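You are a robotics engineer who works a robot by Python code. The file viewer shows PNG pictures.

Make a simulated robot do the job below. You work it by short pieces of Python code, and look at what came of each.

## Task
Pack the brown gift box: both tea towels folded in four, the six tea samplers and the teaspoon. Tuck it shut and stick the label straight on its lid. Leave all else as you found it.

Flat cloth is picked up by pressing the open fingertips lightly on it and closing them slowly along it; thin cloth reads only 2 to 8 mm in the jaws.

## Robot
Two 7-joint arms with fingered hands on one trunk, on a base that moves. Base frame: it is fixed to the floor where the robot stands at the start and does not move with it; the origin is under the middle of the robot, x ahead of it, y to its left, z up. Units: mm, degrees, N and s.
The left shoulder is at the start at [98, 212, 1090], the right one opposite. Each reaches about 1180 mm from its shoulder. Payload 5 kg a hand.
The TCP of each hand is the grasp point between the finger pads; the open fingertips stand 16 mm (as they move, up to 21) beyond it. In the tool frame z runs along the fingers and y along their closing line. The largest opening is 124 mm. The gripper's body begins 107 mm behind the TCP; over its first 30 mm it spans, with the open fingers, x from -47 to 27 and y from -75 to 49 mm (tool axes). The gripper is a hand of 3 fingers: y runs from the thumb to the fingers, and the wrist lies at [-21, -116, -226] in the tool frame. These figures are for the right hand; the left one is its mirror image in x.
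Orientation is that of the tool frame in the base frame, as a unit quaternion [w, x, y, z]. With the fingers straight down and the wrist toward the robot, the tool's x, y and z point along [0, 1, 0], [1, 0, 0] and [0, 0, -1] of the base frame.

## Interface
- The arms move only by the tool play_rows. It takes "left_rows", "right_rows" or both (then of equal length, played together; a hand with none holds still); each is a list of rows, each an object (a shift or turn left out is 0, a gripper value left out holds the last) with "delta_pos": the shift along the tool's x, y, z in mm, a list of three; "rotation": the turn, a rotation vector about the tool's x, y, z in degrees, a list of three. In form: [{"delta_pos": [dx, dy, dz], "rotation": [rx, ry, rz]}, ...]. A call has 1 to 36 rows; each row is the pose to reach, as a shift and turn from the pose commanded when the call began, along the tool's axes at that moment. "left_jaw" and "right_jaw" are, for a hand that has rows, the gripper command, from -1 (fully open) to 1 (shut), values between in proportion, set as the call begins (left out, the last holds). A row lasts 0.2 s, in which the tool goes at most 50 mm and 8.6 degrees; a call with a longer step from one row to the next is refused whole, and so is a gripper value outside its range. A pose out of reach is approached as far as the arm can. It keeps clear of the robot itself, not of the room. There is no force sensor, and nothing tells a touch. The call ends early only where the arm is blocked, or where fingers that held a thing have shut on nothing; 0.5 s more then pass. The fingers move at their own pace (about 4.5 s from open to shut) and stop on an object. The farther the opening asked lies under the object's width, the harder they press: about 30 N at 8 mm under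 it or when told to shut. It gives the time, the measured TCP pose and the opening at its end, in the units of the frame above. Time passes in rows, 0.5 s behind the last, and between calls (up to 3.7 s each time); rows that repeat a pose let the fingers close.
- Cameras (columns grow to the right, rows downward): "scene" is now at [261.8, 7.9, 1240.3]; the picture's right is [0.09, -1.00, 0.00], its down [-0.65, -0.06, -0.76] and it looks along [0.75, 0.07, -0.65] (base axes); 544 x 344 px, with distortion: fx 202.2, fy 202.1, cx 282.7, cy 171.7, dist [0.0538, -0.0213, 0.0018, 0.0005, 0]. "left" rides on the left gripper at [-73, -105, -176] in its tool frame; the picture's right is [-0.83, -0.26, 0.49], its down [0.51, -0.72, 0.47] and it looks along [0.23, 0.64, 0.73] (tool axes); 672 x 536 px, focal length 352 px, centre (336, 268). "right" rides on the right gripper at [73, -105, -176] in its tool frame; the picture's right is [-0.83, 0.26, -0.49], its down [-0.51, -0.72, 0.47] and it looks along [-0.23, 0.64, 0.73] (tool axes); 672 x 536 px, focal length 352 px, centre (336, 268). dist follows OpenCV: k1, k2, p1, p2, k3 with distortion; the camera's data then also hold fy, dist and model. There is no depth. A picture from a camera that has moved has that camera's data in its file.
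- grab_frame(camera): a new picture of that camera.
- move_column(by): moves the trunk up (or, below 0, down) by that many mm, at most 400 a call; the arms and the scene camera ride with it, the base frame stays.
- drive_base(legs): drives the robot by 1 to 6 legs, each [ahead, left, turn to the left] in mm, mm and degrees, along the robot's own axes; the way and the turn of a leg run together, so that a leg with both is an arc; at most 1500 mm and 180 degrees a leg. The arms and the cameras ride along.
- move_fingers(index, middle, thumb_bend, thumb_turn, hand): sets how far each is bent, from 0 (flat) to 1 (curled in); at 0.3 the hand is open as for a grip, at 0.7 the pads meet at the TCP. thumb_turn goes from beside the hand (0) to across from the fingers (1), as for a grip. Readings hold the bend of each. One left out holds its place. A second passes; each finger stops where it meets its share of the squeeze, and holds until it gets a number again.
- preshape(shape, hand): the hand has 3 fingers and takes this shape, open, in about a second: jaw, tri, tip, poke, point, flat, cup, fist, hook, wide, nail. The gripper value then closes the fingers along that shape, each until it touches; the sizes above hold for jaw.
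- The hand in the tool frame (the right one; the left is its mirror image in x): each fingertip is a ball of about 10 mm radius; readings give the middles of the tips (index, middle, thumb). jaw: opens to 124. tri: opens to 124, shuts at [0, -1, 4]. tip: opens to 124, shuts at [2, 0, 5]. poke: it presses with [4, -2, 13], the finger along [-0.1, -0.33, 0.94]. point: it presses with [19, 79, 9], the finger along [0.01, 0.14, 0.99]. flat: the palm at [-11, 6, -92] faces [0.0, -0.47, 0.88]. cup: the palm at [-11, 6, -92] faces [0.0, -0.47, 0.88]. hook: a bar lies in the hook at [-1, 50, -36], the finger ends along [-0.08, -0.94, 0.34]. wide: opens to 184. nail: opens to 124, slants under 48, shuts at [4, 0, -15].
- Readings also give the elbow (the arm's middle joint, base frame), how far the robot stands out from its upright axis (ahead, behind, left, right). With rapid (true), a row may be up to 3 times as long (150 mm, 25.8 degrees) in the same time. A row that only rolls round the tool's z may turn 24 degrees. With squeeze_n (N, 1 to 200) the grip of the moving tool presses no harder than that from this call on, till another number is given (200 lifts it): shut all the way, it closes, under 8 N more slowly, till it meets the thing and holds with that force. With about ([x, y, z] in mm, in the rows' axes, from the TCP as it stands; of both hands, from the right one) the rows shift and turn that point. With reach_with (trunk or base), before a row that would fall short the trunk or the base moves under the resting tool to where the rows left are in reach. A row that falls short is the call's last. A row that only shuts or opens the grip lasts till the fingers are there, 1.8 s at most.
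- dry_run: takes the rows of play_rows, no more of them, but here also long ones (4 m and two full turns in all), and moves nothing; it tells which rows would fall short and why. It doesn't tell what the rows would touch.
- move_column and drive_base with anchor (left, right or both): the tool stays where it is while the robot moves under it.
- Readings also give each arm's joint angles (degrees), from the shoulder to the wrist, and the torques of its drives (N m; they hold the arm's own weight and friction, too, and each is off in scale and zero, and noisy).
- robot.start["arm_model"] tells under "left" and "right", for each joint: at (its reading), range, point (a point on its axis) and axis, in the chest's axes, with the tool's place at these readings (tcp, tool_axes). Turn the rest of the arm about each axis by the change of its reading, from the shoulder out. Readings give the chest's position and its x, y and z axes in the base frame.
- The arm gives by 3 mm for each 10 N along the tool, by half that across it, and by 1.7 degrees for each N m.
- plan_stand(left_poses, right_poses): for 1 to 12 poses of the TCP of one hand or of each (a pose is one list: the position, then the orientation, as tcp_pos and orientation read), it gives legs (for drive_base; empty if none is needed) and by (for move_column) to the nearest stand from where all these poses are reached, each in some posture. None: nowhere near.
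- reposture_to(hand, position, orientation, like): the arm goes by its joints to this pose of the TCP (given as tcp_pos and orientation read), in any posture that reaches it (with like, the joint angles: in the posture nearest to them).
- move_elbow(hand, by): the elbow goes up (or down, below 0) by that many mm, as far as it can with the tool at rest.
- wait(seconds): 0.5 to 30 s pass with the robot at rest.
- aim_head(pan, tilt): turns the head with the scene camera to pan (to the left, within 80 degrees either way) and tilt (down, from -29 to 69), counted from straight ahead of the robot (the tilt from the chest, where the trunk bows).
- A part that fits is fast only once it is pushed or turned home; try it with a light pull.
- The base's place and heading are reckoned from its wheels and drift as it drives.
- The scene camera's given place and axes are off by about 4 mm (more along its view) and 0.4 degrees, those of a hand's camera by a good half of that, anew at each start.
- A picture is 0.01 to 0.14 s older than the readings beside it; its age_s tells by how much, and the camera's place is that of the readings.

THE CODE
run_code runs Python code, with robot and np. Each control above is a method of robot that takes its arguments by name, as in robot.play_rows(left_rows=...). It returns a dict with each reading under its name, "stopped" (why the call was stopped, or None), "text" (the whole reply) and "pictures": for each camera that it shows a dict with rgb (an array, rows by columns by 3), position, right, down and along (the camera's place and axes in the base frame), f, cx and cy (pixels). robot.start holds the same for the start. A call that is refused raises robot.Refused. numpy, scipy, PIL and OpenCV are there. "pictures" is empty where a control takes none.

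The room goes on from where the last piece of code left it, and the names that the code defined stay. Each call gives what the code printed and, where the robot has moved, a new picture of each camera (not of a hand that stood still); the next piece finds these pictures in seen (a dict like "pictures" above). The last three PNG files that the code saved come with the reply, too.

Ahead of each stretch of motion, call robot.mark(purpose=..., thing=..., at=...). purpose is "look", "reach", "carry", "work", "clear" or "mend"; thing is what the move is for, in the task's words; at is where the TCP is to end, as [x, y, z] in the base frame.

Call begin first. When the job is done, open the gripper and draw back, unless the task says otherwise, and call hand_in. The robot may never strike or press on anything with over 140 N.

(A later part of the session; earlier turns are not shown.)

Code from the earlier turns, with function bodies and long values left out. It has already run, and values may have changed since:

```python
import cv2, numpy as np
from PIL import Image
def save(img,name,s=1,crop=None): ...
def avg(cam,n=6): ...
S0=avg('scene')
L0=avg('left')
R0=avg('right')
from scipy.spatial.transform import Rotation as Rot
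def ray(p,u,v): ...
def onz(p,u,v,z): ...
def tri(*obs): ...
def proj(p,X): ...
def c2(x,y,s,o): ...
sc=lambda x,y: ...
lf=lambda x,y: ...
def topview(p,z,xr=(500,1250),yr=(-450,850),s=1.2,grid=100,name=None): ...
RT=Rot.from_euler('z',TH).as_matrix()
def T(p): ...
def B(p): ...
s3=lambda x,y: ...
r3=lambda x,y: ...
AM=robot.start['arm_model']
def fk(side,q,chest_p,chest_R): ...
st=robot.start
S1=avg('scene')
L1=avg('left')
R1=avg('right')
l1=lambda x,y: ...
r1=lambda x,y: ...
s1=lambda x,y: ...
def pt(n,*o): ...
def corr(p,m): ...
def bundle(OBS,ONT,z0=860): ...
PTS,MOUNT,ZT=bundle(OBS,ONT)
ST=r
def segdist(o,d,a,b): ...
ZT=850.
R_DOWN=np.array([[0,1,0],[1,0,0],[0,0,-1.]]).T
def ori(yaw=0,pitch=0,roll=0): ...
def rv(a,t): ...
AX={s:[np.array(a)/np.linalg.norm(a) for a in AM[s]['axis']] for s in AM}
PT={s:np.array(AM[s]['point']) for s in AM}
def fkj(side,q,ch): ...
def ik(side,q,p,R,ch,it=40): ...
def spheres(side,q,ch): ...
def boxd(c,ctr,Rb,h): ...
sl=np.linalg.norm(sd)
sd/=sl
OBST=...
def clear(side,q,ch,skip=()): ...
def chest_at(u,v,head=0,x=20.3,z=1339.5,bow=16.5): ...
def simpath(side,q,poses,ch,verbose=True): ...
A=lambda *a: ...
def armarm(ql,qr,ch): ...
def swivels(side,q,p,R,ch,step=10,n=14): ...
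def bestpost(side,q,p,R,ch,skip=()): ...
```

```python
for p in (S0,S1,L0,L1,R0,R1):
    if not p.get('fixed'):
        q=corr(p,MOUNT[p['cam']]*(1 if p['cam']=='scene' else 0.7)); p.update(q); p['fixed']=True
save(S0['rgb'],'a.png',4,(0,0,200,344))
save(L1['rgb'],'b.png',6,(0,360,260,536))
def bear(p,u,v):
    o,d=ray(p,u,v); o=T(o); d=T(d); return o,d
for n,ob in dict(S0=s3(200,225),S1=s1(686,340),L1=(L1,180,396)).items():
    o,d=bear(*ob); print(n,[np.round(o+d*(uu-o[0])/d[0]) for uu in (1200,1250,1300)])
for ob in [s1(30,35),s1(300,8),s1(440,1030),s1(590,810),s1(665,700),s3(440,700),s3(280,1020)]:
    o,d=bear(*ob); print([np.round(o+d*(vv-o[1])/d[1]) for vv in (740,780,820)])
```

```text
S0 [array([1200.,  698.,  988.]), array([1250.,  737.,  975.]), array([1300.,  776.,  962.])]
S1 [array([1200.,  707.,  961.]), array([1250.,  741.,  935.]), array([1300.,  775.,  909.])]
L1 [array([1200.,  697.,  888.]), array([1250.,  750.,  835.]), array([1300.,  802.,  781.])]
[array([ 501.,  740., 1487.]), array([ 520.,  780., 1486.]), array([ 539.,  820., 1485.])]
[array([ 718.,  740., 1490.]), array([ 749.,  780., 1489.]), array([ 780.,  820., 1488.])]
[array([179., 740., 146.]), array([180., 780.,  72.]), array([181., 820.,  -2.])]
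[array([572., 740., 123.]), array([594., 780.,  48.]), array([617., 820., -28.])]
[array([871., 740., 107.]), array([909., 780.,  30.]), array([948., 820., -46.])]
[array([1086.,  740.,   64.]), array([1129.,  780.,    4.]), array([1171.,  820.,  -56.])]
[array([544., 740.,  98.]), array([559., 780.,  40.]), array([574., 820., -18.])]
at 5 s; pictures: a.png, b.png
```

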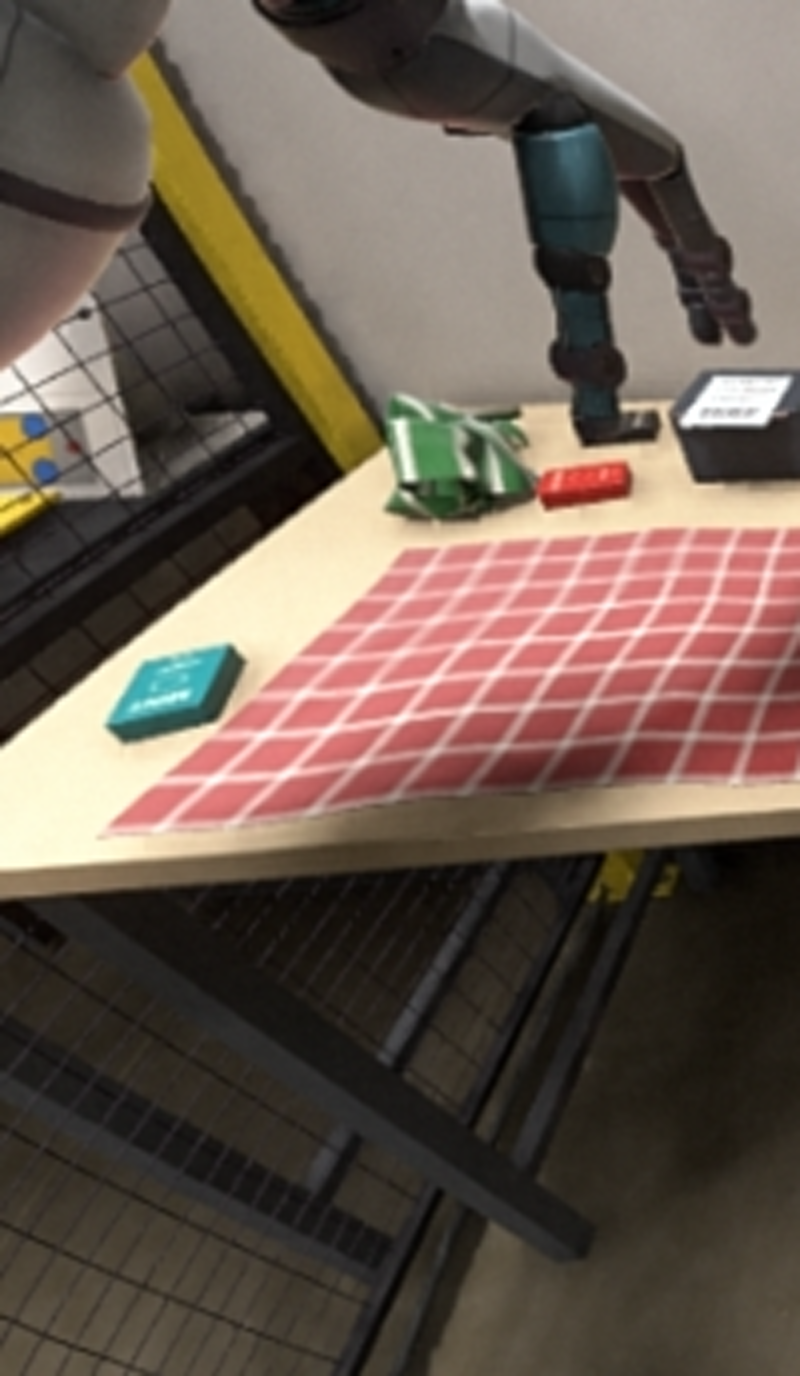

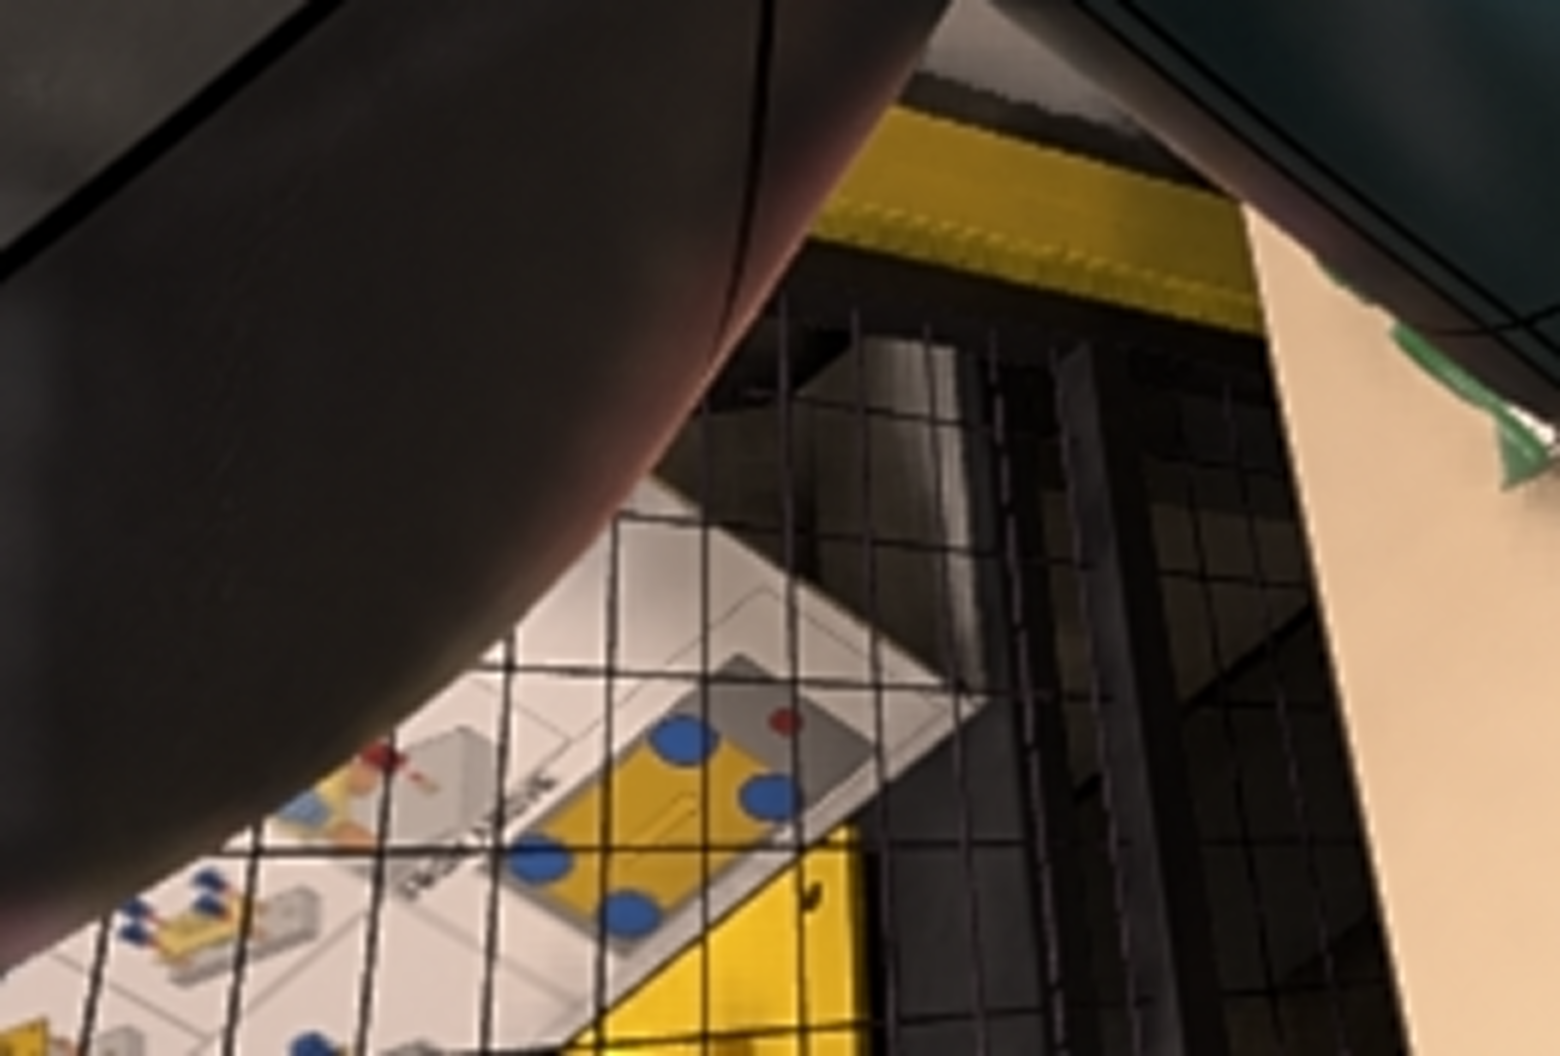

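```python
OBST['fence']=(np.array([500,780,750.]),np.eye(3),np.array([1500,55,770]))
def chest_of(r):
    return T(r['chest position']), RT.T@np.array(r['chest axes']).T
def tool_of(r,side):
    w,x,y,z=r[side+'_orientation']; return T(r[side+'_tcp_pos']), RT.T@Rot.from_quat([x,y,z,w]).as_matrix()
for side in ('left','right'):
    q=np.array(st[side+'_joint angles'],float); c0=chest_of(st); c1=chest_of(ST); p0,R0_=tool_of(st,side); p1,_=tool_of(ST,side)
    w=Rot.from_matrix(c1[1]@c0[1].T).as_rotvec()
    for t in np.linspace(0,1,12):
        q,e=ik(side,q,p0+(p1-p0)*t,R0_,(c0[0]+(c1[0]-c0[0])*t,Rot.from_rotvec(w*t).as_matrix()@c0[1]))
    print(side,q,ST[side+'_joint angles'])
for u,v,h in [(150,-30,0),(200,-50,0),(200,-20,-11),(200,-60,15),(250,-80,10)]:
    ch=chest_at(u,v,h); print('stand',u,v,h)
    simpath('left',ST['left_joint angles'],[(A(700,450,1100),ori(0)),(A(665,495,868),ori(0)),(A(800,495,880),ori(0)),(A(730,490,868),ori(-60)),(A(1060,560,900),ori(0))],ch)
    simpath('right',ST['right_joint angles'],[(A(680,80,1250),ori(0)),(A(665,80,868),ori(0)),(A(800,80,880),ori(0))],ch)
```

```text
left [ 98.6  58.5 -54.5 107.6  67.7 -92.3  41.3] [85.2, 50.6, -34.5, 107.5, 59.3, -102.9, 36.1]
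right [  85.8   56.3  -42.7  116.9 -117.5   98.2 -134.1] [89.6, 58.3, -47.9, 116.9, -115.8, 95.4, -132.7]
stand 150 -30 0
left [ 700.  450. 1100.] err 0 q [ 39. 101. -30. 125.  70. -48.  41.] elb [ 190.  655. 1412.] {'fence': (-15, 'elbow'), 'table': (303, 'knuckle'), 'disp': (385, 'knuckle')}
left [665. 495. 868.] err 0 q [ 32.  93. -51. 116.  39. -29.  57.] elb [ 211.  661. 1341.] {'fence': (-21, 'elbow'), 'table': (71, 'knuckle'), 'disp': (353, 'knuckle')}
left [800. 495. 880.] err 0 q [ 42.  76. -43. 101.  55. -43.  31.] elb [ 274.  640. 1219.] {'fence': (0, 'elbow'), 'table': (83, 'knuckle'), 'disp': (247, 'knuckle')}
left [730. 490. 868.] err 0 q [ 42.  77. -43.  91. 112. -53. -66.] elb [ 270.  642. 1225.] {'fence': (-2, 'elbow'), 'table': (71, 'knuckle'), 'disp': (289, 'knuckle')}
left [1060.  560.  900.] err 0 q [ 76.  45. -51.  44.  69. -49.  -9.] elb [ 511.  498. 1172.] {'fence': (88, 'fore'), 'table': (103, 'knuckle'), 'wall': (173, 'knuckle')}
right [ 680.   80. 1250.] err 0 q [ 107.   18.  -71.  123. -118.  113.  -86.] elb [ 655. -355. 1346.] {'sign': (174, 'elbow'), 'lid': (346, 'elbow'), 'bfront': (348, 'elbow')}
right [665.  80. 868.] err 0 q [  83.   21. -100.  119. -155.   94.  -78.] elb [ 608. -378. 1143.] {'table': (71, 'knuckle'), 'sign': (76, 'elbow'), 'bfront': (228, 'knuckle')}
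right [800.  80. 880.] err 0 q [  87.   20.  -96.  104. -148.   82.  -88.] elb [ 623. -374. 1176.] {'sign': (21, 'fore'), 'table': (83, 'knuckle'), 'bfront': (153, 'knuckle')}
stand 200 -50 0
left [ 700.  450. 1100.] err 0 q [ 44. 111. -41. 129.  72. -37.  41.] elb [ 195.  617. 1480.] {'fence': (23, 'elbow'), 'table': (303, 'knuckle'), 'disp': (385, 'knuckle')}
left [665. 495. 868.] err 0 q [ 44.  99. -68. 119.  32. -23.  64.] elb [ 232.  639. 1378.] {'fence': (1, 'elbow'), 'table': (71, 'knuckle'), 'disp': (353, 'knuckle')}
left [800. 495. 880.] err 0 q [ 47.  85. -55. 106.  55. -35.  37.] elb [ 295.  635. 1280.] {'fence': (5, 'elbow'), 'table': (83, 'knuckle'), 'disp': (247, 'knuckle')}
left [730. 490. 868.] err 0 q [ 46.  85. -55.  95. 122. -47. -73.] elb [ 292.  636. 1283.] {'fence': (4, 'elbow'), 'table': (71, 'knuckle'), 'disp': (289, 'knuckle')}
left [1060.  560.  900.] err 0 q [ 75.  54. -60.  56.  75. -46.  -3.] elb [ 509.  531. 1189.] {'fence': (76, 'fore'), 'table': (103, 'knuckle'), 'wall': (173, 'knuckle')}
right [ 680.   80. 1250.] err 0 q [ 111.   15.  -74.  127. -113.  113.  -77.] elb [ 709. -349. 1381.] {'sign': (187, 'elbow'), 'lid': (304, 'elbow'), 'flaps': (339, 'elbow')}
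right [665.  80. 868.] err 0 q [  87.   16. -107.  123. -152.   96.  -68.] elb [ 680. -357. 1171.] {'sign': (28, 'elbow'), 'table': (71, 'knuckle'), 'bfront': (195, 'elbow')}
right [800.  80. 880.] err 0 q [  92.   18. -103.  109. -147.   84.  -79.] elb [ 689. -373. 1208.] {'sign': (8, 'fore'), 'table': (83, 'knuckle'), 'bfront': (153, 'knuckle')}
stand 200 -20 -11
left [ 700.  450. 1100.] err 0 q [ 55. 125. -60. 135.  67. -30.  50.] elb [ 222.  610. 1539.] {'fence': (32, 'elbow'), 'table': (303, 'knuckle'), 'disp': (385, 'knuckle')}
left [665. 495. 868.] err 0 q [  72.  110. -102.  124.   19.  -24.   76.] elb [ 260.  655. 1399.] {'fence': (-15, 'elbow'), 'table': (71, 'knuckle'), 'disp': (353, 'knuckle')}
left [800. 495. 880.] err 0 q [ 66.  98. -84. 112.  43. -27.  58.] elb [ 348.  654. 1358.] {'fence': (-14, 'elbow'), 'table': (83, 'knuckle'), 'disp': (247, 'knuckle')}
left [730. 490. 868.] err 0 q [ 68.  99. -88. 102. 136. -35. -81.] elb [ 341.  655. 1360.] {'fence': (-15, 'elbow'), 'table': (71, 'knuckle'), 'disp': (289, 'knuckle')}
left [1060.  560.  900.] err 0 q [ 78.  72. -78.  68.  82. -36.   9.] elb [ 521.  587. 1256.] {'fence': (52, 'fore'), 'table': (103, 'knuckle'), 'wall': (173, 'knuckle')}
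right [ 680.   80. 1250.] err 0 q [ 106.    7.  -70.  125. -117.  114.  -85.] elb [ 663. -353. 1346.] {'sign': (170, 'elbow'), 'lid': (338, 'elbow'), 'bfront': (344, 'elbow')}
right [665.  80. 868.] err 0 q [  84.   11. -105.  121. -155.   94.  -77.] elb [ 615. -377. 1142.] {'sign': (70, 'elbow'), 'table': (71, 'knuckle'), 'bfront': (228, 'knuckle')}
right [800.  80. 880.] err 0 q [  88.   11. -100.  106. -149.   82.  -88.] elb [ 630. -375. 1177.] {'sign': (20, 'fore'), 'table': (83, 'knuckle'), 'bfront': (153, 'knuckle')}
stand 200 -60 15
left [ 700.  450. 1100.] err 0 q [ 51.  72. -27. 122.  66. -71.  26.] elb [ 181.  620. 1217.] {'fence': (20, 'elbow'), 'table': (303, 'knuckle'), 'disp': (385, 'knuckle')}
left [665. 495. 868.] err 0 q [ 29.  74. -33. 113.  53. -44.  24.] elb [ 127.  609. 1192.] {'fence': (31, 'elbow'), 'table': (71, 'knuckle'), 'disp': (353, 'knuckle')}
left [800. 495. 880.] err 0 q [ 47.  57. -37.  98.  53. -56.  14.] elb [ 245.  572. 1105.] {'fence': (68, 'elbow'), 'table': (83, 'knuckle'), 'disp': (247, 'knuckle')}
left [730. 490. 868.] err 0 q [ 50.  58. -39.  87.  97. -70. -65.] elb [ 249.  581. 1124.] {'fence': (45, 'fore'), 'table': (71, 'knuckle'), 'disp': (289, 'knuckle')}
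left [1060.  560.  900.] err 0 q [ 80.  27. -47.  36.  63. -52. -18.] elb [ 524.  447. 1164.] {'fence': (96, 'fore'), 'table': (103, 'knuckle'), 'wall': (173, 'knuckle')}
right [ 680.   80. 1250.] err 0 q [ 117.   29.  -79.  132. -106.  112.  -68.] elb [ 757. -337. 1422.] {'sign': (219, 'elbow'), 'lid': (275, 'elbow'), 'flaps': (322, 'elbow')}
right [665.  80. 868.] err 0 q [  91.   26. -111.  128. -149.   98.  -57.] elb [ 750. -321. 1204.] {'sign': (5, 'elbow'), 'table': (71, 'knuckle'), 'bfront': (178, 'elbow')}
right [800.  80. 880.] err 0 q [  96.   31. -108.  116. -145.   85.  -69.] elb [ 753. -356. 1245.] {'sign': (-7, 'fore'), 'table': (83, 'knuckle'), 'bfront': (153, 'knuckle')}
stand 250 -80 10
left [ 700.  450. 1100.] err 0 q [ 38. 102. -29. 127.  75. -44.  32.] elb [ 171.  600. 1419.] {'fence': (40, 'elbow'), 'table': (303, 'knuckle'), 'disp': (385, 'knuckle')}
left [665. 495. 868.] err 0 q [ 30.  93. -49. 117.  46. -25.  43.] elb [ 192.  611. 1338.] {'fence': (29, 'elbow'), 'table': (71, 'knuckle'), 'disp': (353, 'knuckle')}
left [800. 495. 880.] err 0 q [ 41.  74. -42. 105.  58. -43.  22.] elb [ 260.  598. 1205.] {'fence': (42, 'elbow'), 'table': (83, 'knuckle'), 'disp': (247, 'knuckle')}
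left [730. 490. 868.] err 0 q [ 42.  74. -42.  94. 110. -59. -70.] elb [ 262.  598. 1207.] {'fence': (36, 'fore'), 'table': (71, 'knuckle'), 'disp': (289, 'knuckle')}
left [1060.  560.  900.] err 0 q [ 73.  44. -50.  55.  67. -52.  -9.] elb [ 510.  497. 1153.] {'fence': (88, 'fore'), 'table': (103, 'knuckle'), 'wall': (173, 'knuckle')}
right [ 680.   80. 1250.] err 0 q [ 119.   19.  -79.  132. -103.  113.  -62.] elb [ 792. -320. 1442.] {'sign': (225, 'knuckle'), 'lid': (254, 'elbow'), 'flaps': (308, 'elbow')}
right [665.  80. 868.] err 0 q [  94.   15. -115.  127. -146.  100.  -50.] elb [ 791. -291. 1218.] {'sign': (11, 'fore'), 'table': (71, 'knuckle'), 'bfront': (173, 'elbow')}
right [800.  80. 880.] err 0 q [  99.   21. -113.  117. -143.   86.  -62.] elb [ 797. -340. 1263.] {'sign': (-14, 'fore'), 'table': (83, 'knuckle'), 'bfront': (153, 'knuckle')}
at 5 s; pictures: none, as the robot has not moved
```

```python
from scipy.interpolate import PchipInterpolator
from scipy.spatial.transform import RotationSpline, Slerp
CMD={}; LAST=ST
def sync(r,sides=('left','right')):
    global LAST; LAST=r
    for s in sides: CMD[s]=tool_of(r,s)
def status(r=None,sides=('left','right'),tips=False):
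    r=r or LAST; ch=chest_of(r)
    print('t',r['t'],'stopped',r['stopped'],'base',r['robot x, y, heading'],'chest',ch[0])
    for s in sides:
        p,R=tool_of(r,s); e=np.degrees(Rot.from_matrix(R@CMD[s][1].T).as_rotvec())
        print(s,'tcp',p,'err',p-CMD[s][0],e,'w',r[s+'_gripper_width'],'elb',T(r[s+'_elbow']),'q',np.round(r[s+'_joint angles']),clear(s,r[s+'_joint angles'],ch,('table',)))
        if tips: print('   tips',r[s+'_fingertips'],'bend',r[s+'_bend'],'tau',r[s+'_joint torques'])
def sample(start,wps,smooth=True):
    Pp=np.array([start[0]]+[w[0] for w in wps],float); Rs=Rot.from_matrix([start[1]]+[w[1] for w in wps])
    return Pp,Rs
def plan(left=None,right=None,step=40,deg=7,ease=True,smooth=True):
    paths={s:sample(CMD[s],w) for s,w in (('left',left),('right',right)) if w}
    n=len(next(iter(paths.values()))[0])-1
    seg=np.full(n,1e-3)
    for Pp,Rs in paths.values():
        assert len(Pp)==n+1
        seg=np.maximum(seg,np.maximum(np.linalg.norm(np.diff(Pp,axis=0),axis=1)/step,np.degrees((Rs[1:]*Rs[:-1].inv()).magnitude())/deg))
    tk=np.concatenate([[0],np.cumsum(seg)]); N=max(1,int(np.ceil(tk[-1]+(1 if ease and tk[-1]>2 else 0))))
    while True:
        w=np.ones(N)
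        if ease and N>3: w[0]=w[-1]=0.5
        tt=np.clip(np.cumsum(w)/w.sum()*tk[-1],0,tk[-1]); out={}; ok=True
        for s,(Pp,Rs) in paths.items():
            pp=PchipInterpolator(tk,Pp)(tt) if smooth else np.stack([np.interp(tt,tk,Pp[:,i]) for i in range(3)],1)
            rr=Slerp(tk,Rs)(tt); out[s]=(pp,rr)
            a=np.vstack([Pp[:1],pp]); b=Rot.concatenate([Rs[0],rr]) 
            if np.linalg.norm(np.diff(a,axis=0),axis=1).max()>49 or np.degrees((b[1:]*b[:-1].inv()).magnitude()).max()>8.4: ok=False
        if ok: return out,N
        N+=1
def torows(s,pp,rr):
    p0,R0=CMD[s]
    return [{'delta_pos':[float(x) for x in R0.T@(p-p0)],'rotation':[float(x) for x in np.degrees(Rot.from_matrix(R0.T@R).as_rotvec())]} for p,R in zip(pp,rr.as_matrix())]
def jawv(w): return float(np.clip(1-2*w/124,-1,1))
def go(left=None,right=None,wl=None,wr=None,step=40,deg=7,ease=True,smooth=True,hold=0,dry=False,quiet=False,**kw):
    global LAST
    out,N=plan(left,right,step,deg,ease,smooth)
    if dry:
        d=robot.dry_run(**{s+'_rows':torows(s,*out[s])[::int(np.ceil(N/36))] for s in out}); print(N,'rows:',d['text'].split('\n')[0] if 'every row' in d['text'] else d['text']); return d
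    for i in range(0,N,36-hold):
        a={s+'_rows':torows(s,out[s][0][i:i+36-hold],out[s][1][i:i+36-hold]) for s in out}
        if i+36-hold>=N:
            for k in a: a[k]+= [a[k][-1]]*hold
        if wl is not None and 'left' in out: a['left_jaw']=jawv(wl)
        if wr is not None and 'right' in out: a['right_jaw']=jawv(wr)
        r=robot.play_rows(**a,**kw); LAST=r
        j=min(i+36-hold,N)-1
        for s in out: CMD[s]=(out[s][0][j],out[s][1][j].as_matrix())
        if r['stopped'] or any(np.linalg.norm(tool_of(r,s)[0]-CMD[s][0])>25 for s in out):
            print('!!!',r['text'][:600]); status(r,list(out)); sync(r,list(out)); raise RuntimeError('move ended early')
    if not quiet: status(r,list(out))
    return r
def shot(cam,n=4):
    p=avg(cam,n); p['cam']=cam; p['raw']=dict(p); p.update(corr(p,MOUNT[cam]*(1 if cam=='scene' else 0.7))); return p
def mark(purpose,thing,at): robot.mark(purpose=purpose,thing=thing,at=[float(x) for x in B(at)])
def drive_to(u,v,h,**kw):
    x,y,hd=LAST['robot x, y, heading']; tgt=B([u,v,0])[:2]; dh=h+11.5-hd
    a=np.radians(hd+dh/2); d=tgt-[x,y]; k=1 if abs(dh)<1 else np.radians(dh)/2/np.sin(np.radians(dh)/2)
    leg=[float(k*(d[0]*np.cos(a)+d[1]*np.sin(a))),float(k*(-d[0]*np.sin(a)+d[1]*np.cos(a))),float(dh)]
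    r=robot.drive_base(legs=[leg],**kw); sync(r); x,y,hd=r['robot x, y, heading']; print('leg',np.round(leg),'now',T([x,y,0]),hd-11.5,r['stopped']); return r
sync(ST)
mark('reach','red tea towel',[665,495,868])
r=drive_to(160,-60,10)
r=robot.aim_head(pan=10,tilt=45); sync(r); status()
```

```text
leg [163. -55.  21.] now [154.5 -58.    0. ] 8.899999999999999 None
t 8.2 stopped None base [163.0, -26.0, 20.4] chest [ 178.6  -56.4 1339.5]
left tcp [ 811.7  361.8 1305.8] err [0. 0. 0.] [0. 0. 0.] w 123.8 elb [ 415.2  555.3 1245.9] q [  85.   51.  -34.  108.   59. -103.   36.] {'fence': (84, 'elbow'), 'wall': (422, 'knuckle'), 'sign': (456, 'thumb')}
right tcp [ 861.8 -236.7 1264.8] err [0. 0. 0.] [0. 0. 0.] w 123.8 elb [ 556.7 -610.3 1277.1] q [  90.   58.  -48.  117. -116.   95. -133.] {'lid': (179, 'knuckle'), 'sign': (210, 'thumb'), 'flaps': (229, 'knuckle')}
at 8 s; pictures: scene, right, left
```

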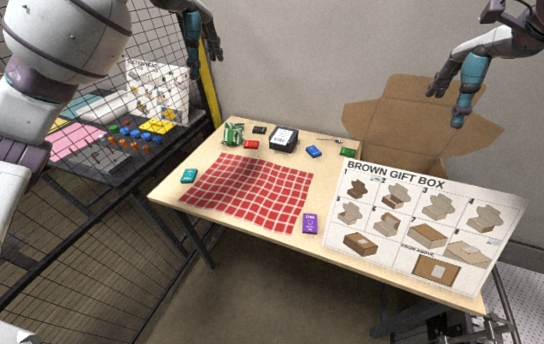

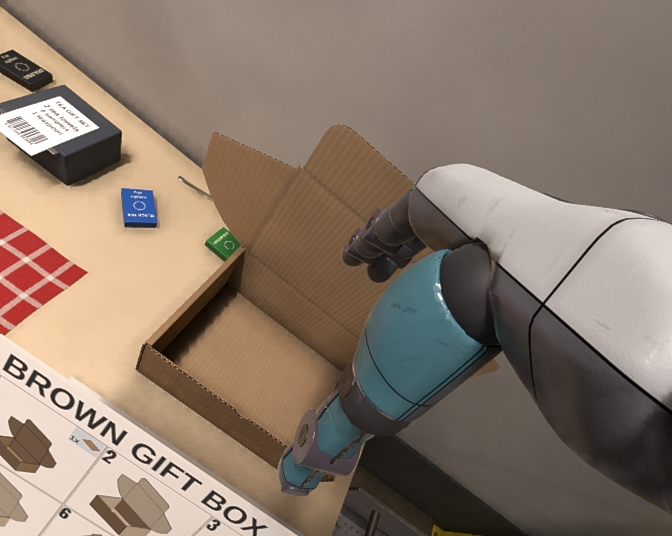

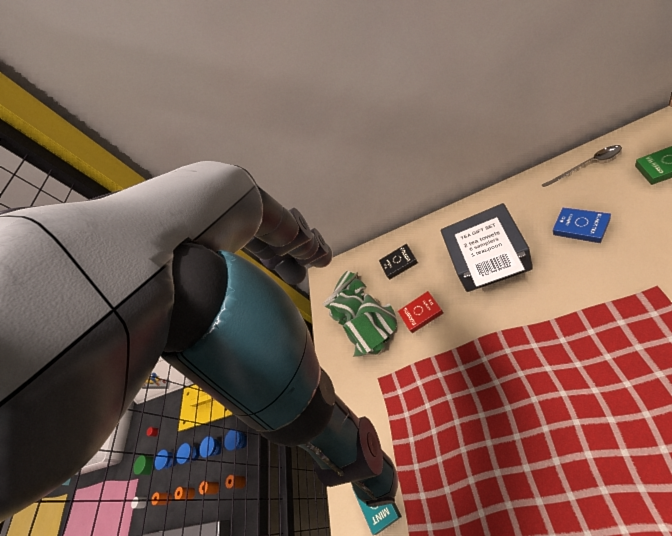

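```python
def tv(p,z=None,ur=(580,1280),vr=(-480,700),s=1.3,grid=50,name=None):
    z=ZT if z is None else z
    q=dict(p)
    for k in ('position','right','down','along'): q[k]=T(p[k])
    return topview(q,z,ur,vr,s,grid,name)
S2=shot('scene',6); L2=shot('left'); R2=shot('right')
tv(S2,852,grid=100,name='a.png'); tv(L2,852,grid=100,name='b.png'); 
save(R2['rgb'],'c.png',3.5,(0,40,420,500))
```

```text
at 8 s; pictures: a.png, b.png, c.png
```

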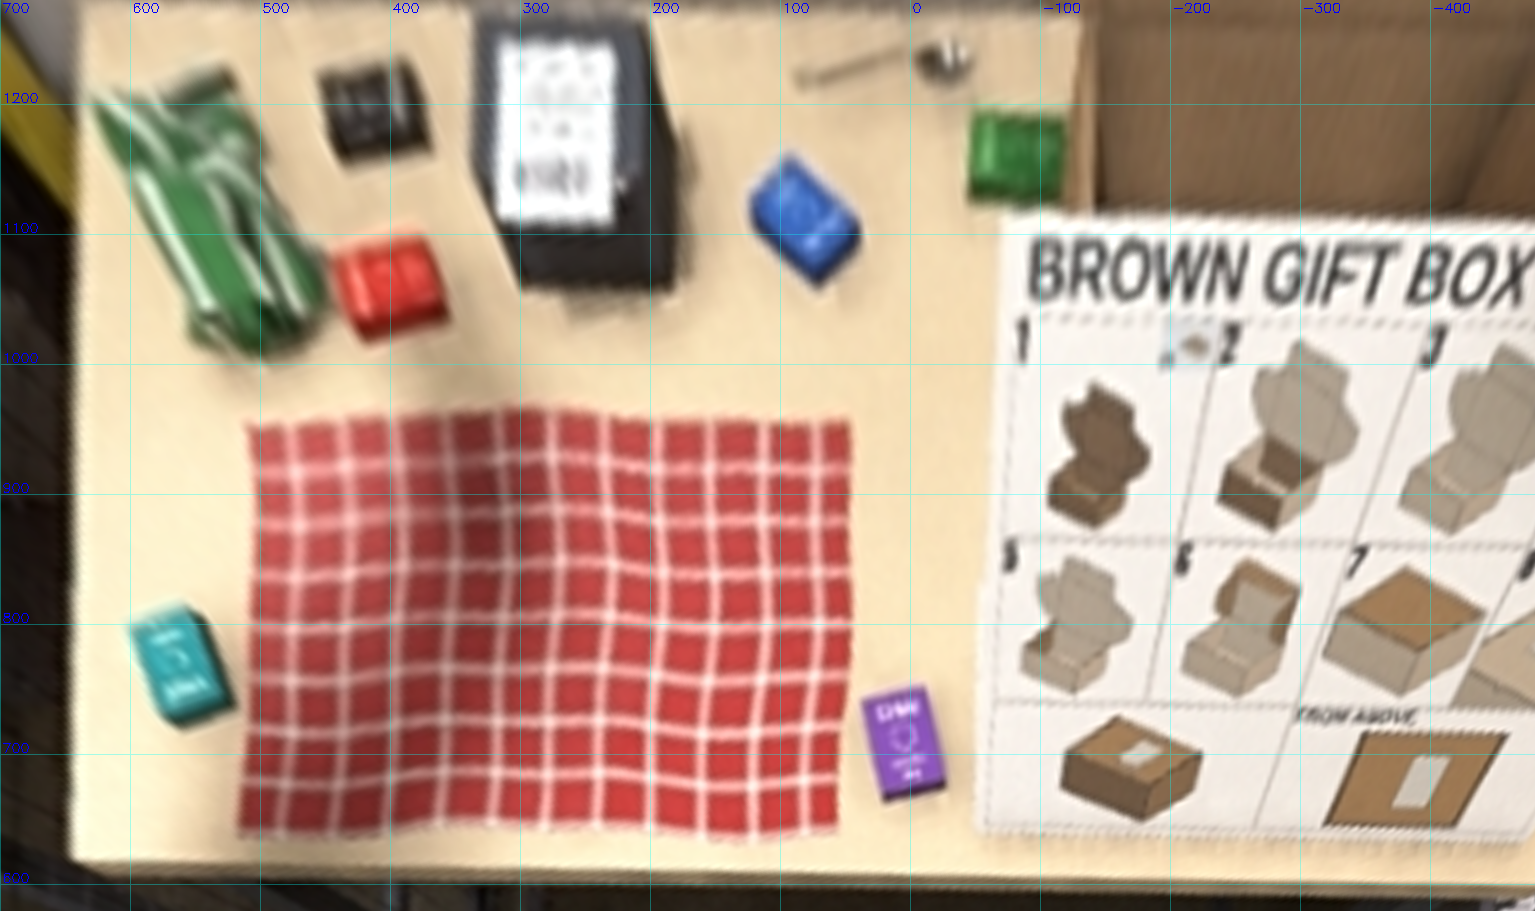

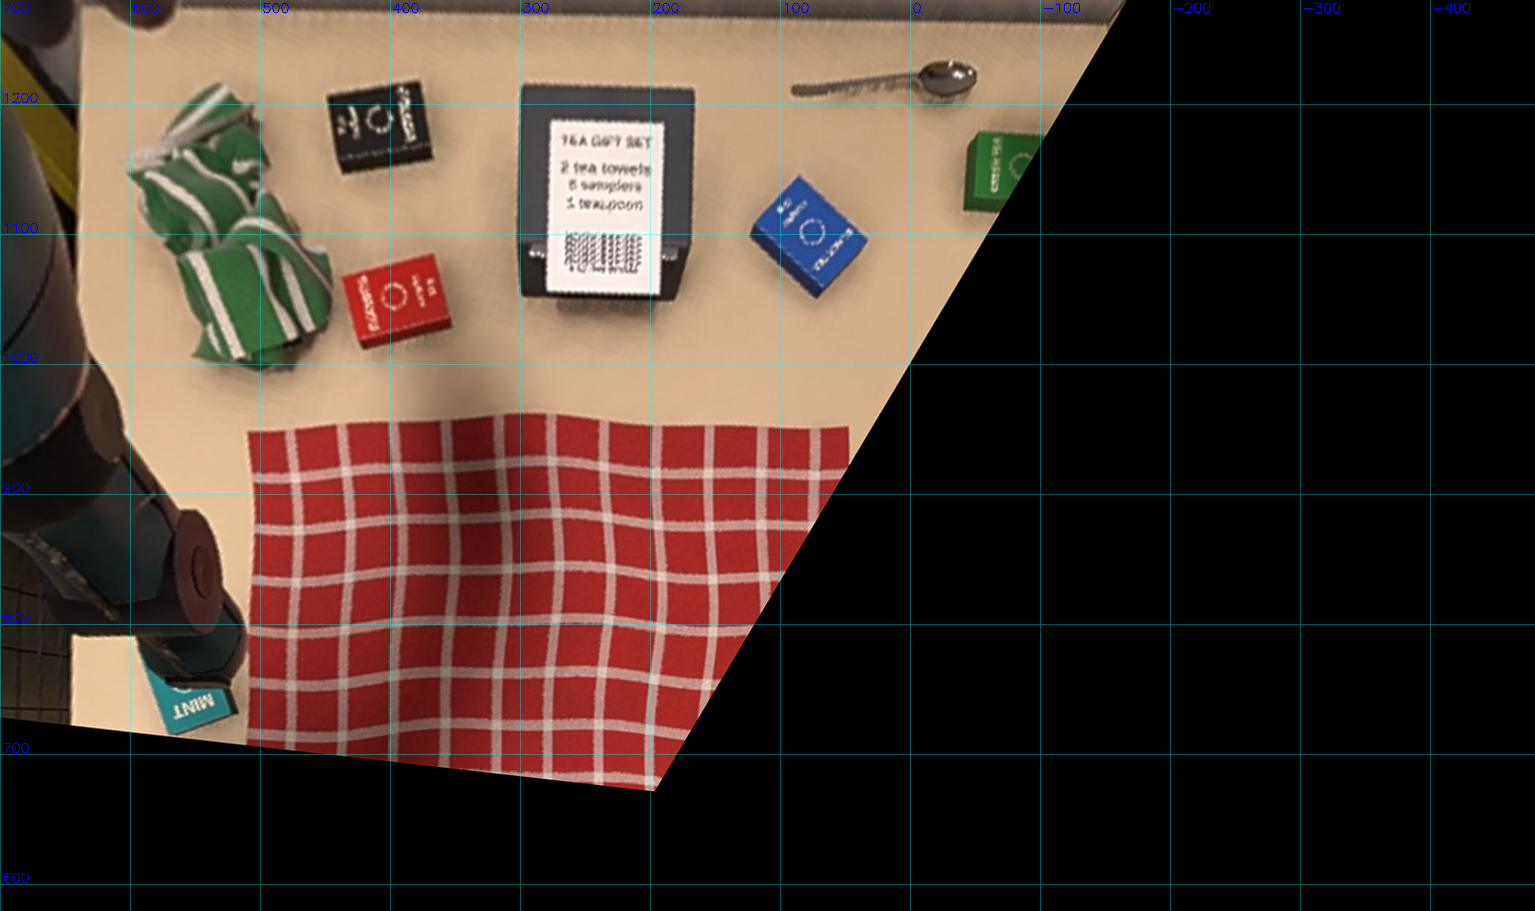

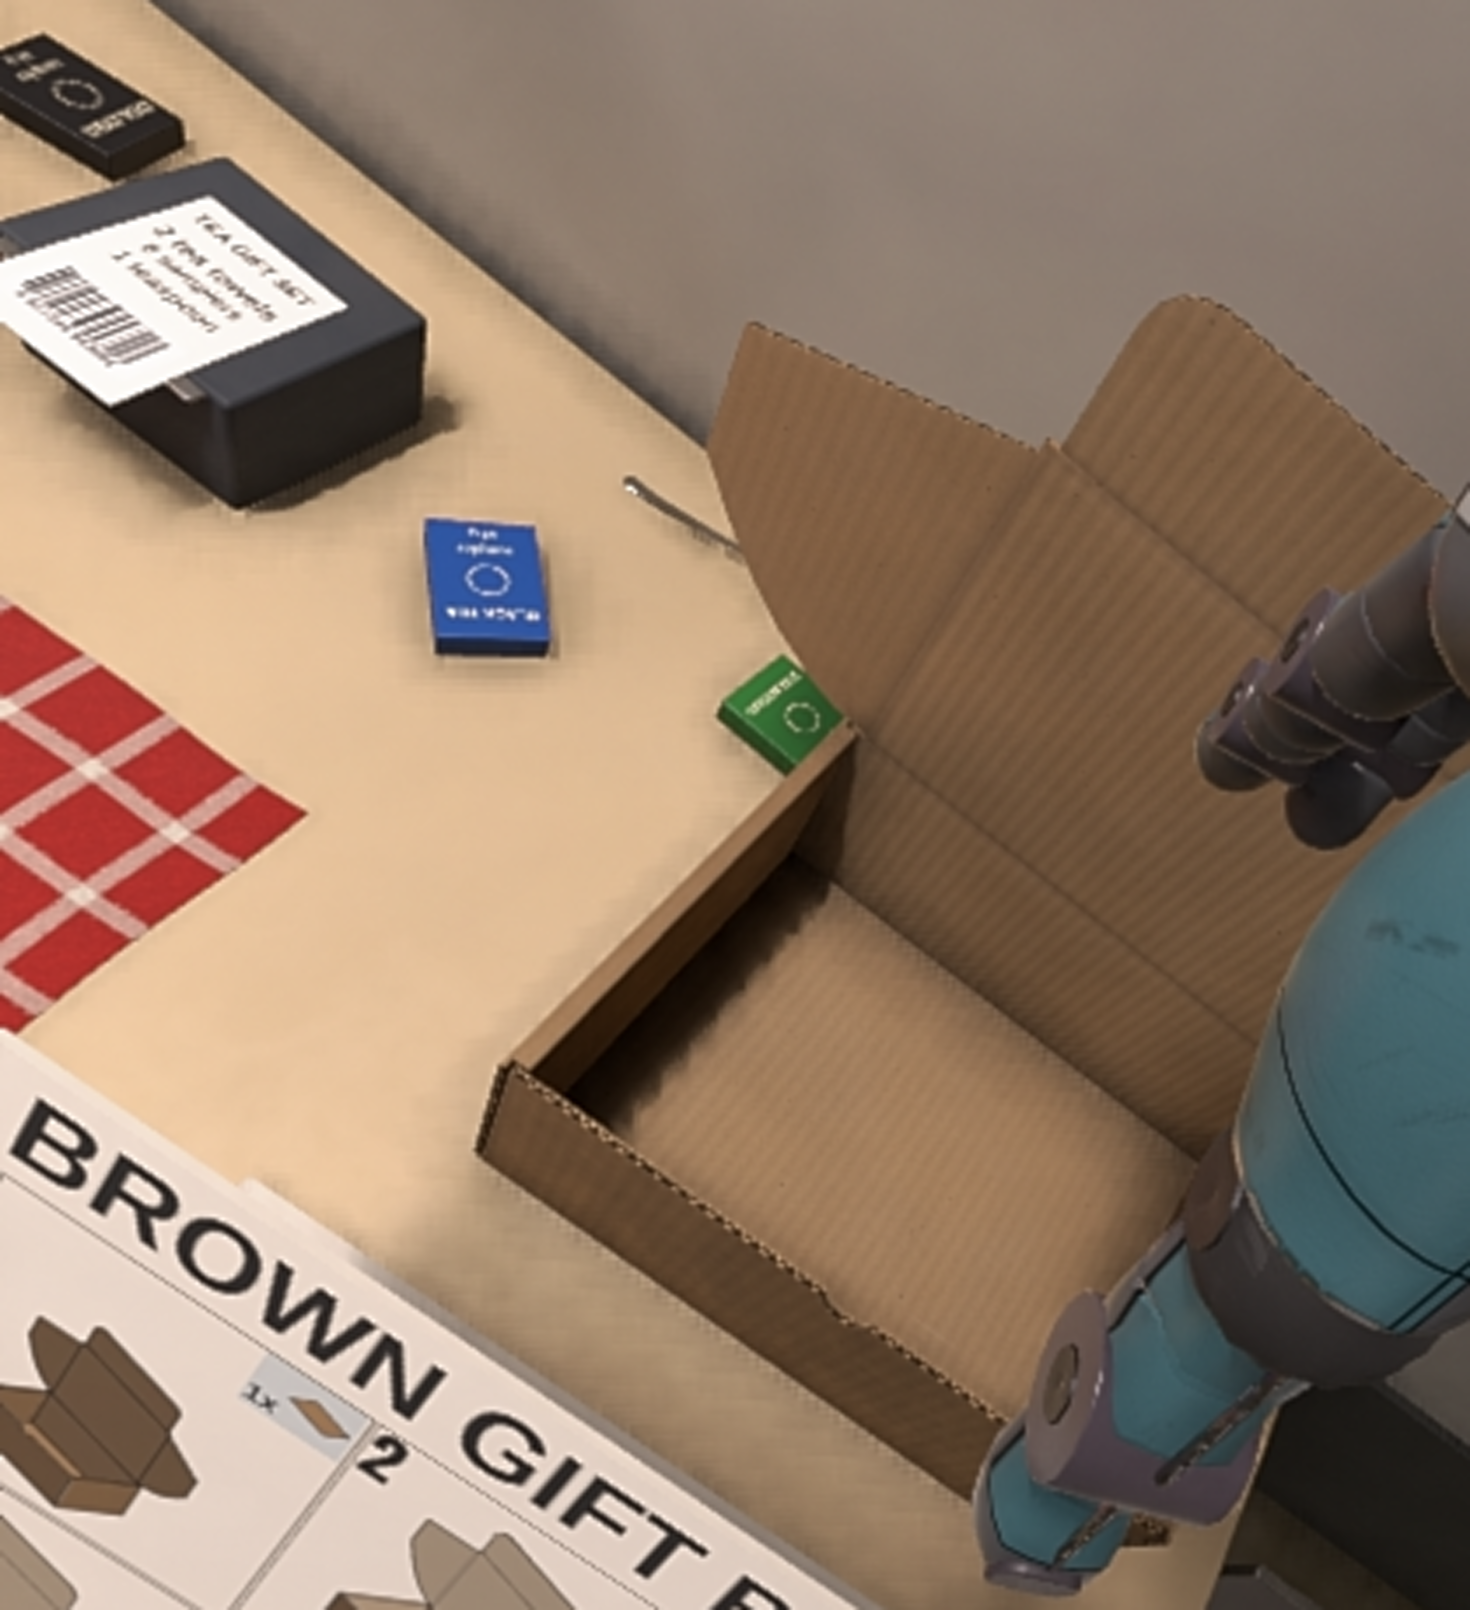

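```python
OBST['sign']=(np.array([710,-260,986.]),)+OBST['sign'][1:]
Lw=[(A(740,440,1210),ori(4)),(A(690,485,1080),ori(0))]
Rw=[(A(750,10,1225),ori(4)),(A(690,78,1080),ori(0))]
go(Lw,Rw,dry=True)
mark('reach','red tea towel',[673,490,868])
r=go(Lw,Rw,wl=42,wr=42); status(tips=True)
```

```text
13 rows: every row is in reach
t 11.3 stopped None base [163.0, -26.1, 20.4] chest [ 178.5  -56.7 1339.3]
left tcp [ 689.8  485.2 1080.7] err [-0.2  0.2  0.7] [ 0.2  0.1 -0.1] w 42.4 elb [ 150.2  632.9 1283.9] q [ 41.  83. -24. 118.  70. -59.  25.] {'fence': (8, 'elbow'), 'disp': (395, 'knuckle'), 'sign': (492, 'cam')}
right tcp [ 689.    77.8 1081.4] err [-1.  -0.2  1.4] [-0.2 -0.1  0.1] w 43.4 elb [ 698.5 -367.5 1323.9] q [ 106.   26.  -93.  128. -128.  101.  -72.] {'sign': (116, 'knuckle'), 'bfront': (276, 'knuckle'), 'bleft': (276, 'knuckle')}
t 11.3 stopped None base [163.0, -26.1, 20.4] chest [ 178.5  -56.7 1339.3]
left tcp [ 689.8  485.2 1080.7] err [-0.2  0.2  0.7] [ 0.2  0.1 -0.1] w 42.4 elb [ 150.2  632.9 1283.9] q [ 41.  83. -24. 118.  70. -59.  25.] {'fence': (8, 'elbow'), 'disp': (395, 'knuckle'), 'sign': (492, 'cam')}
   tips [[-8.0, 30.4, 4.8], [14.8, 29.4, 3.9], [-0.3, -32.2, 4.2]] bend [0.56, 0.57, 0.56, 1.0] tau [17.18, 30.03, 17.08, 0.85, -0.73, 0.64, 0.03]
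right tcp [ 689.    77.8 1081.4] err [-1.  -0.2  1.4] [-0.2 -0.1  0.1] w 43.4 elb [ 698.5 -367.5 1323.9] q [ 106.   26.  -93.  128. -128.  101.  -72.] {'sign': (116, 'knuckle'), 'bfront': (276, 'knuckle'), 'bleft': (276, 'knuckle')}
   tips [[8.7, 30.5, 4.9], [-15.0, 30.7, 4.0], [0.0, -31.8, 3.8]] bend [0.57, 0.57, 0.55, 1.0] tau [34.16, -0.09, 15.86, 0.11, -1.03, -0.3, 0.13]
at 11 s; pictures: scene, right, left
```

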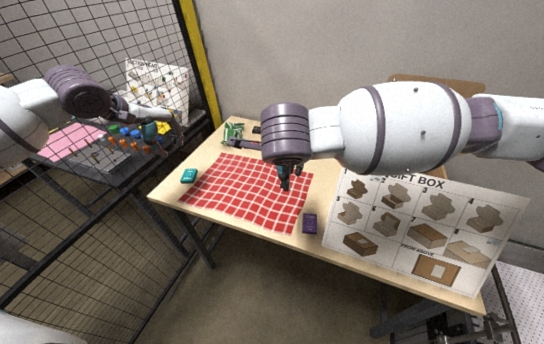

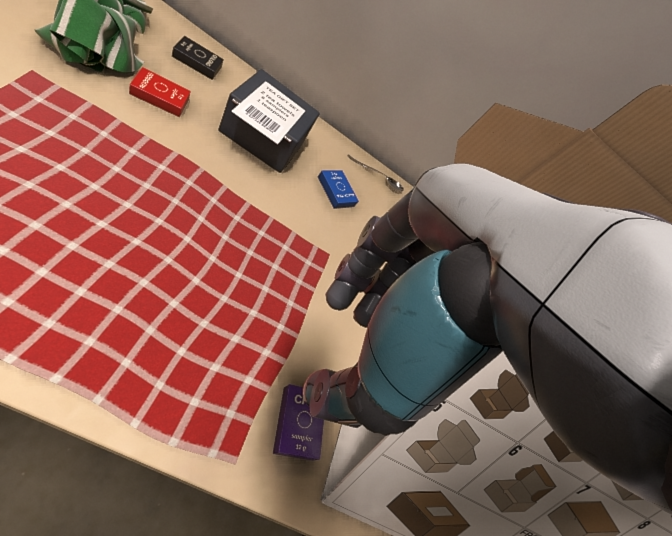

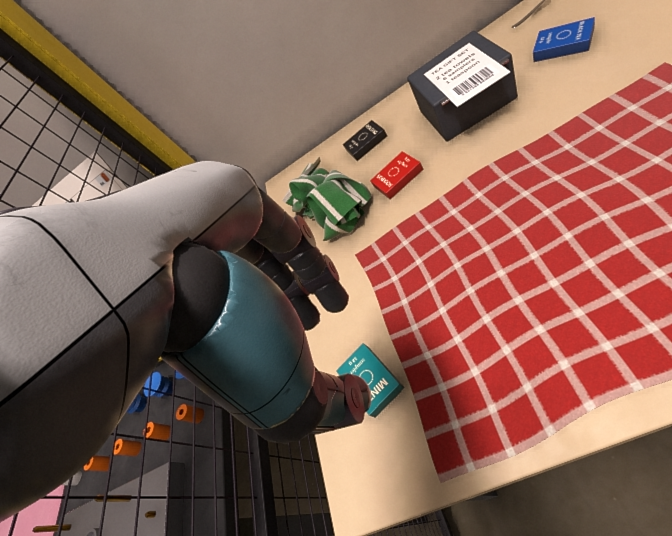

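```python
L3=shot('left'); R3=shot('right')
for n,a,b in [('NR',(R3,236,463),None),('NL',None,(L3,441,482)),('FR',(R3,329,255),(L3,668,63)),('FL',(R3,30,70),(L3,355,255))]:
    for o in (a,b):
        if o: print(n,T(onz(*o,852)))
    if a and b: X,e=tri(a,b); print('  tri',T(X),e)
a=tv(L3,852,ur=(590,990),vr=(0,600),s=2.5); b=tv(R3,852,ur=(590,990),vr=(0,600),s=2.5)
Image.fromarray(cv2.addWeighted(a,.5,b,.5,0)).save('a.png')
```

```text
NR [640.9  52.6 852. ]
NL [631.4 513.9 852. ]
FR [954.1  41.9 852. ]
FR [943.8  43.2 852. ]
  tri [946.1  43.6 855.2] [3.8, 3.8]
FL [953.4 505.8 852. ]
FL [943.9 504.3 852. ]
  tri [949.7 504.9 850.8] [3.6, 3.6]
at 11 s; pictures: a.png
```

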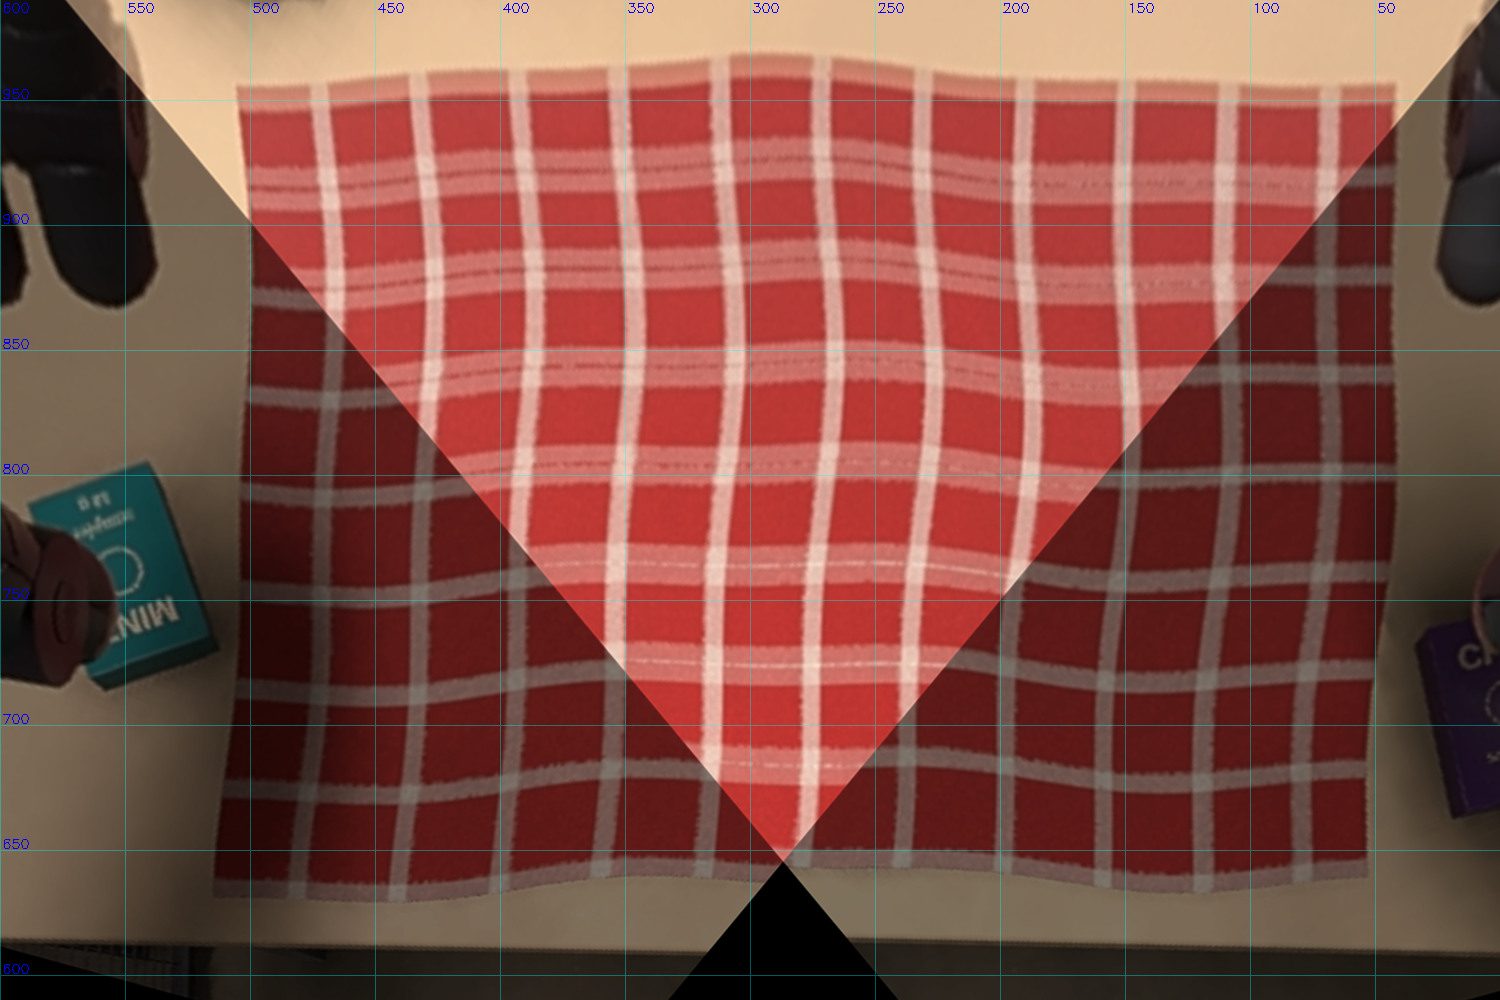

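```python
r=go([(A(670,492,930),ori()),(A(669,492,872),ori())],[(A(680,75,930),ori()),(A(679,75,872),ori())],step=35); status(tips=True)
def brief(r,sides=('left','right')):
    for s in sides:
        p,R=tool_of(r,s); print(s,'cmd',CMD[s][0],'err',p-CMD[s][0],np.degrees(Rot.from_matrix(R@CMD[s][1].T).as_rotvec()),'w',r[s+'_gripper_width'],r[s+'_fingertips'],r[s+'_joint torques'])
r=go([(A(669,492,867),ori())],[(A(679,75,867),ori())],quiet=True); brief(r)
```

```text
t 13.2 stopped None base [163.0, -26.0, 20.4] chest [ 178.6  -56.4 1339.3]
left tcp [669.1 491.9 872.1] err [ 0.1 -0.1  0.1] [-0.1  0.1 -0.1] w 42.4 elb [ 145.3  623.3 1230. ] q [ 28.  79. -34. 111.  53. -40.  30.] {'fence': (16, 'elbow'), 'disp': (348, 'knuckle'), 'sign': (463, 'cam')}
right tcp [678.6  75.2 872.5] err [-0.4  0.2  0.5] [0.  0.2 0.1] w 43.4 elb [ 683.4 -358.4 1208. ] q [  92.   24. -108.  121. -148.   92.  -66.] {'sign': (50, 'elbow'), 'bfront': (214, 'knuckle'), 'bleft': (214, 'knuckle')}
t 13.2 stopped None base [163.0, -26.0, 20.4] chest [ 178.6  -56.4 1339.3]
left tcp [669.1 491.9 872.1] err [ 0.1 -0.1  0.1] [-0.1  0.1 -0.1] w 42.4 elb [ 145.3  623.3 1230. ] q [ 28.  79. -34. 111.  53. -40.  30.] {'fence': (16, 'elbow'), 'disp': (348, 'knuckle'), 'sign': (463, 'cam')}
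   tips [[-8.0, 30.4, 4.8], [14.8, 29.4, 3.9], [0.8, -31.8, 2.8]] bend [0.56, 0.57, 0.56, 1.0] tau [15.62, 33.44, 16.47, 4.44, -0.67, 0.69, 0.02]
right tcp [678.6  75.2 872.5] err [-0.4  0.2  0.5] [0.  0.2 0.1] w 43.4 elb [ 683.4 -358.4 1208. ] q [  92.   24. -108.  121. -148.   92.  -66.] {'sign': (50, 'elbow'), 'bfront': (214, 'knuckle'), 'bleft': (214, 'knuckle')}
   tips [[8.7, 30.5, 4.9], [-15.0, 30.7, 4.0], [0.0, -31.8, 3.8]] bend [0.56, 0.57, 0.55, 1.0] tau [33.44, 1.21, 15.38, 4.64, -1.11, -0.3, 0.17]
left cmd [669. 492. 867.] err [0.  0.1 0.3] [-0.1  0.1 -0.1] w 42.4 [[-8.0, 30.4, 4.8], [14.8, 29.4, 3.9], [0.8, -31.8, 2.8]] [15.97, 33.12, 16.6, 4.84, -0.63, 0.64, -0.01]
right cmd [679.  75. 867.] err [-0.3  0.2  0.3] [0.1 0.1 0.1] w 43.4 [[8.7, 30.5, 4.9], [-15.0, 30.7, 4.0], [0.0, -31.8, 3.8]] [33.33, 0.52, 15.66, 4.49, -1.06, -0.22, 0.16]
at 14 s; pictures: scene, right, left
```

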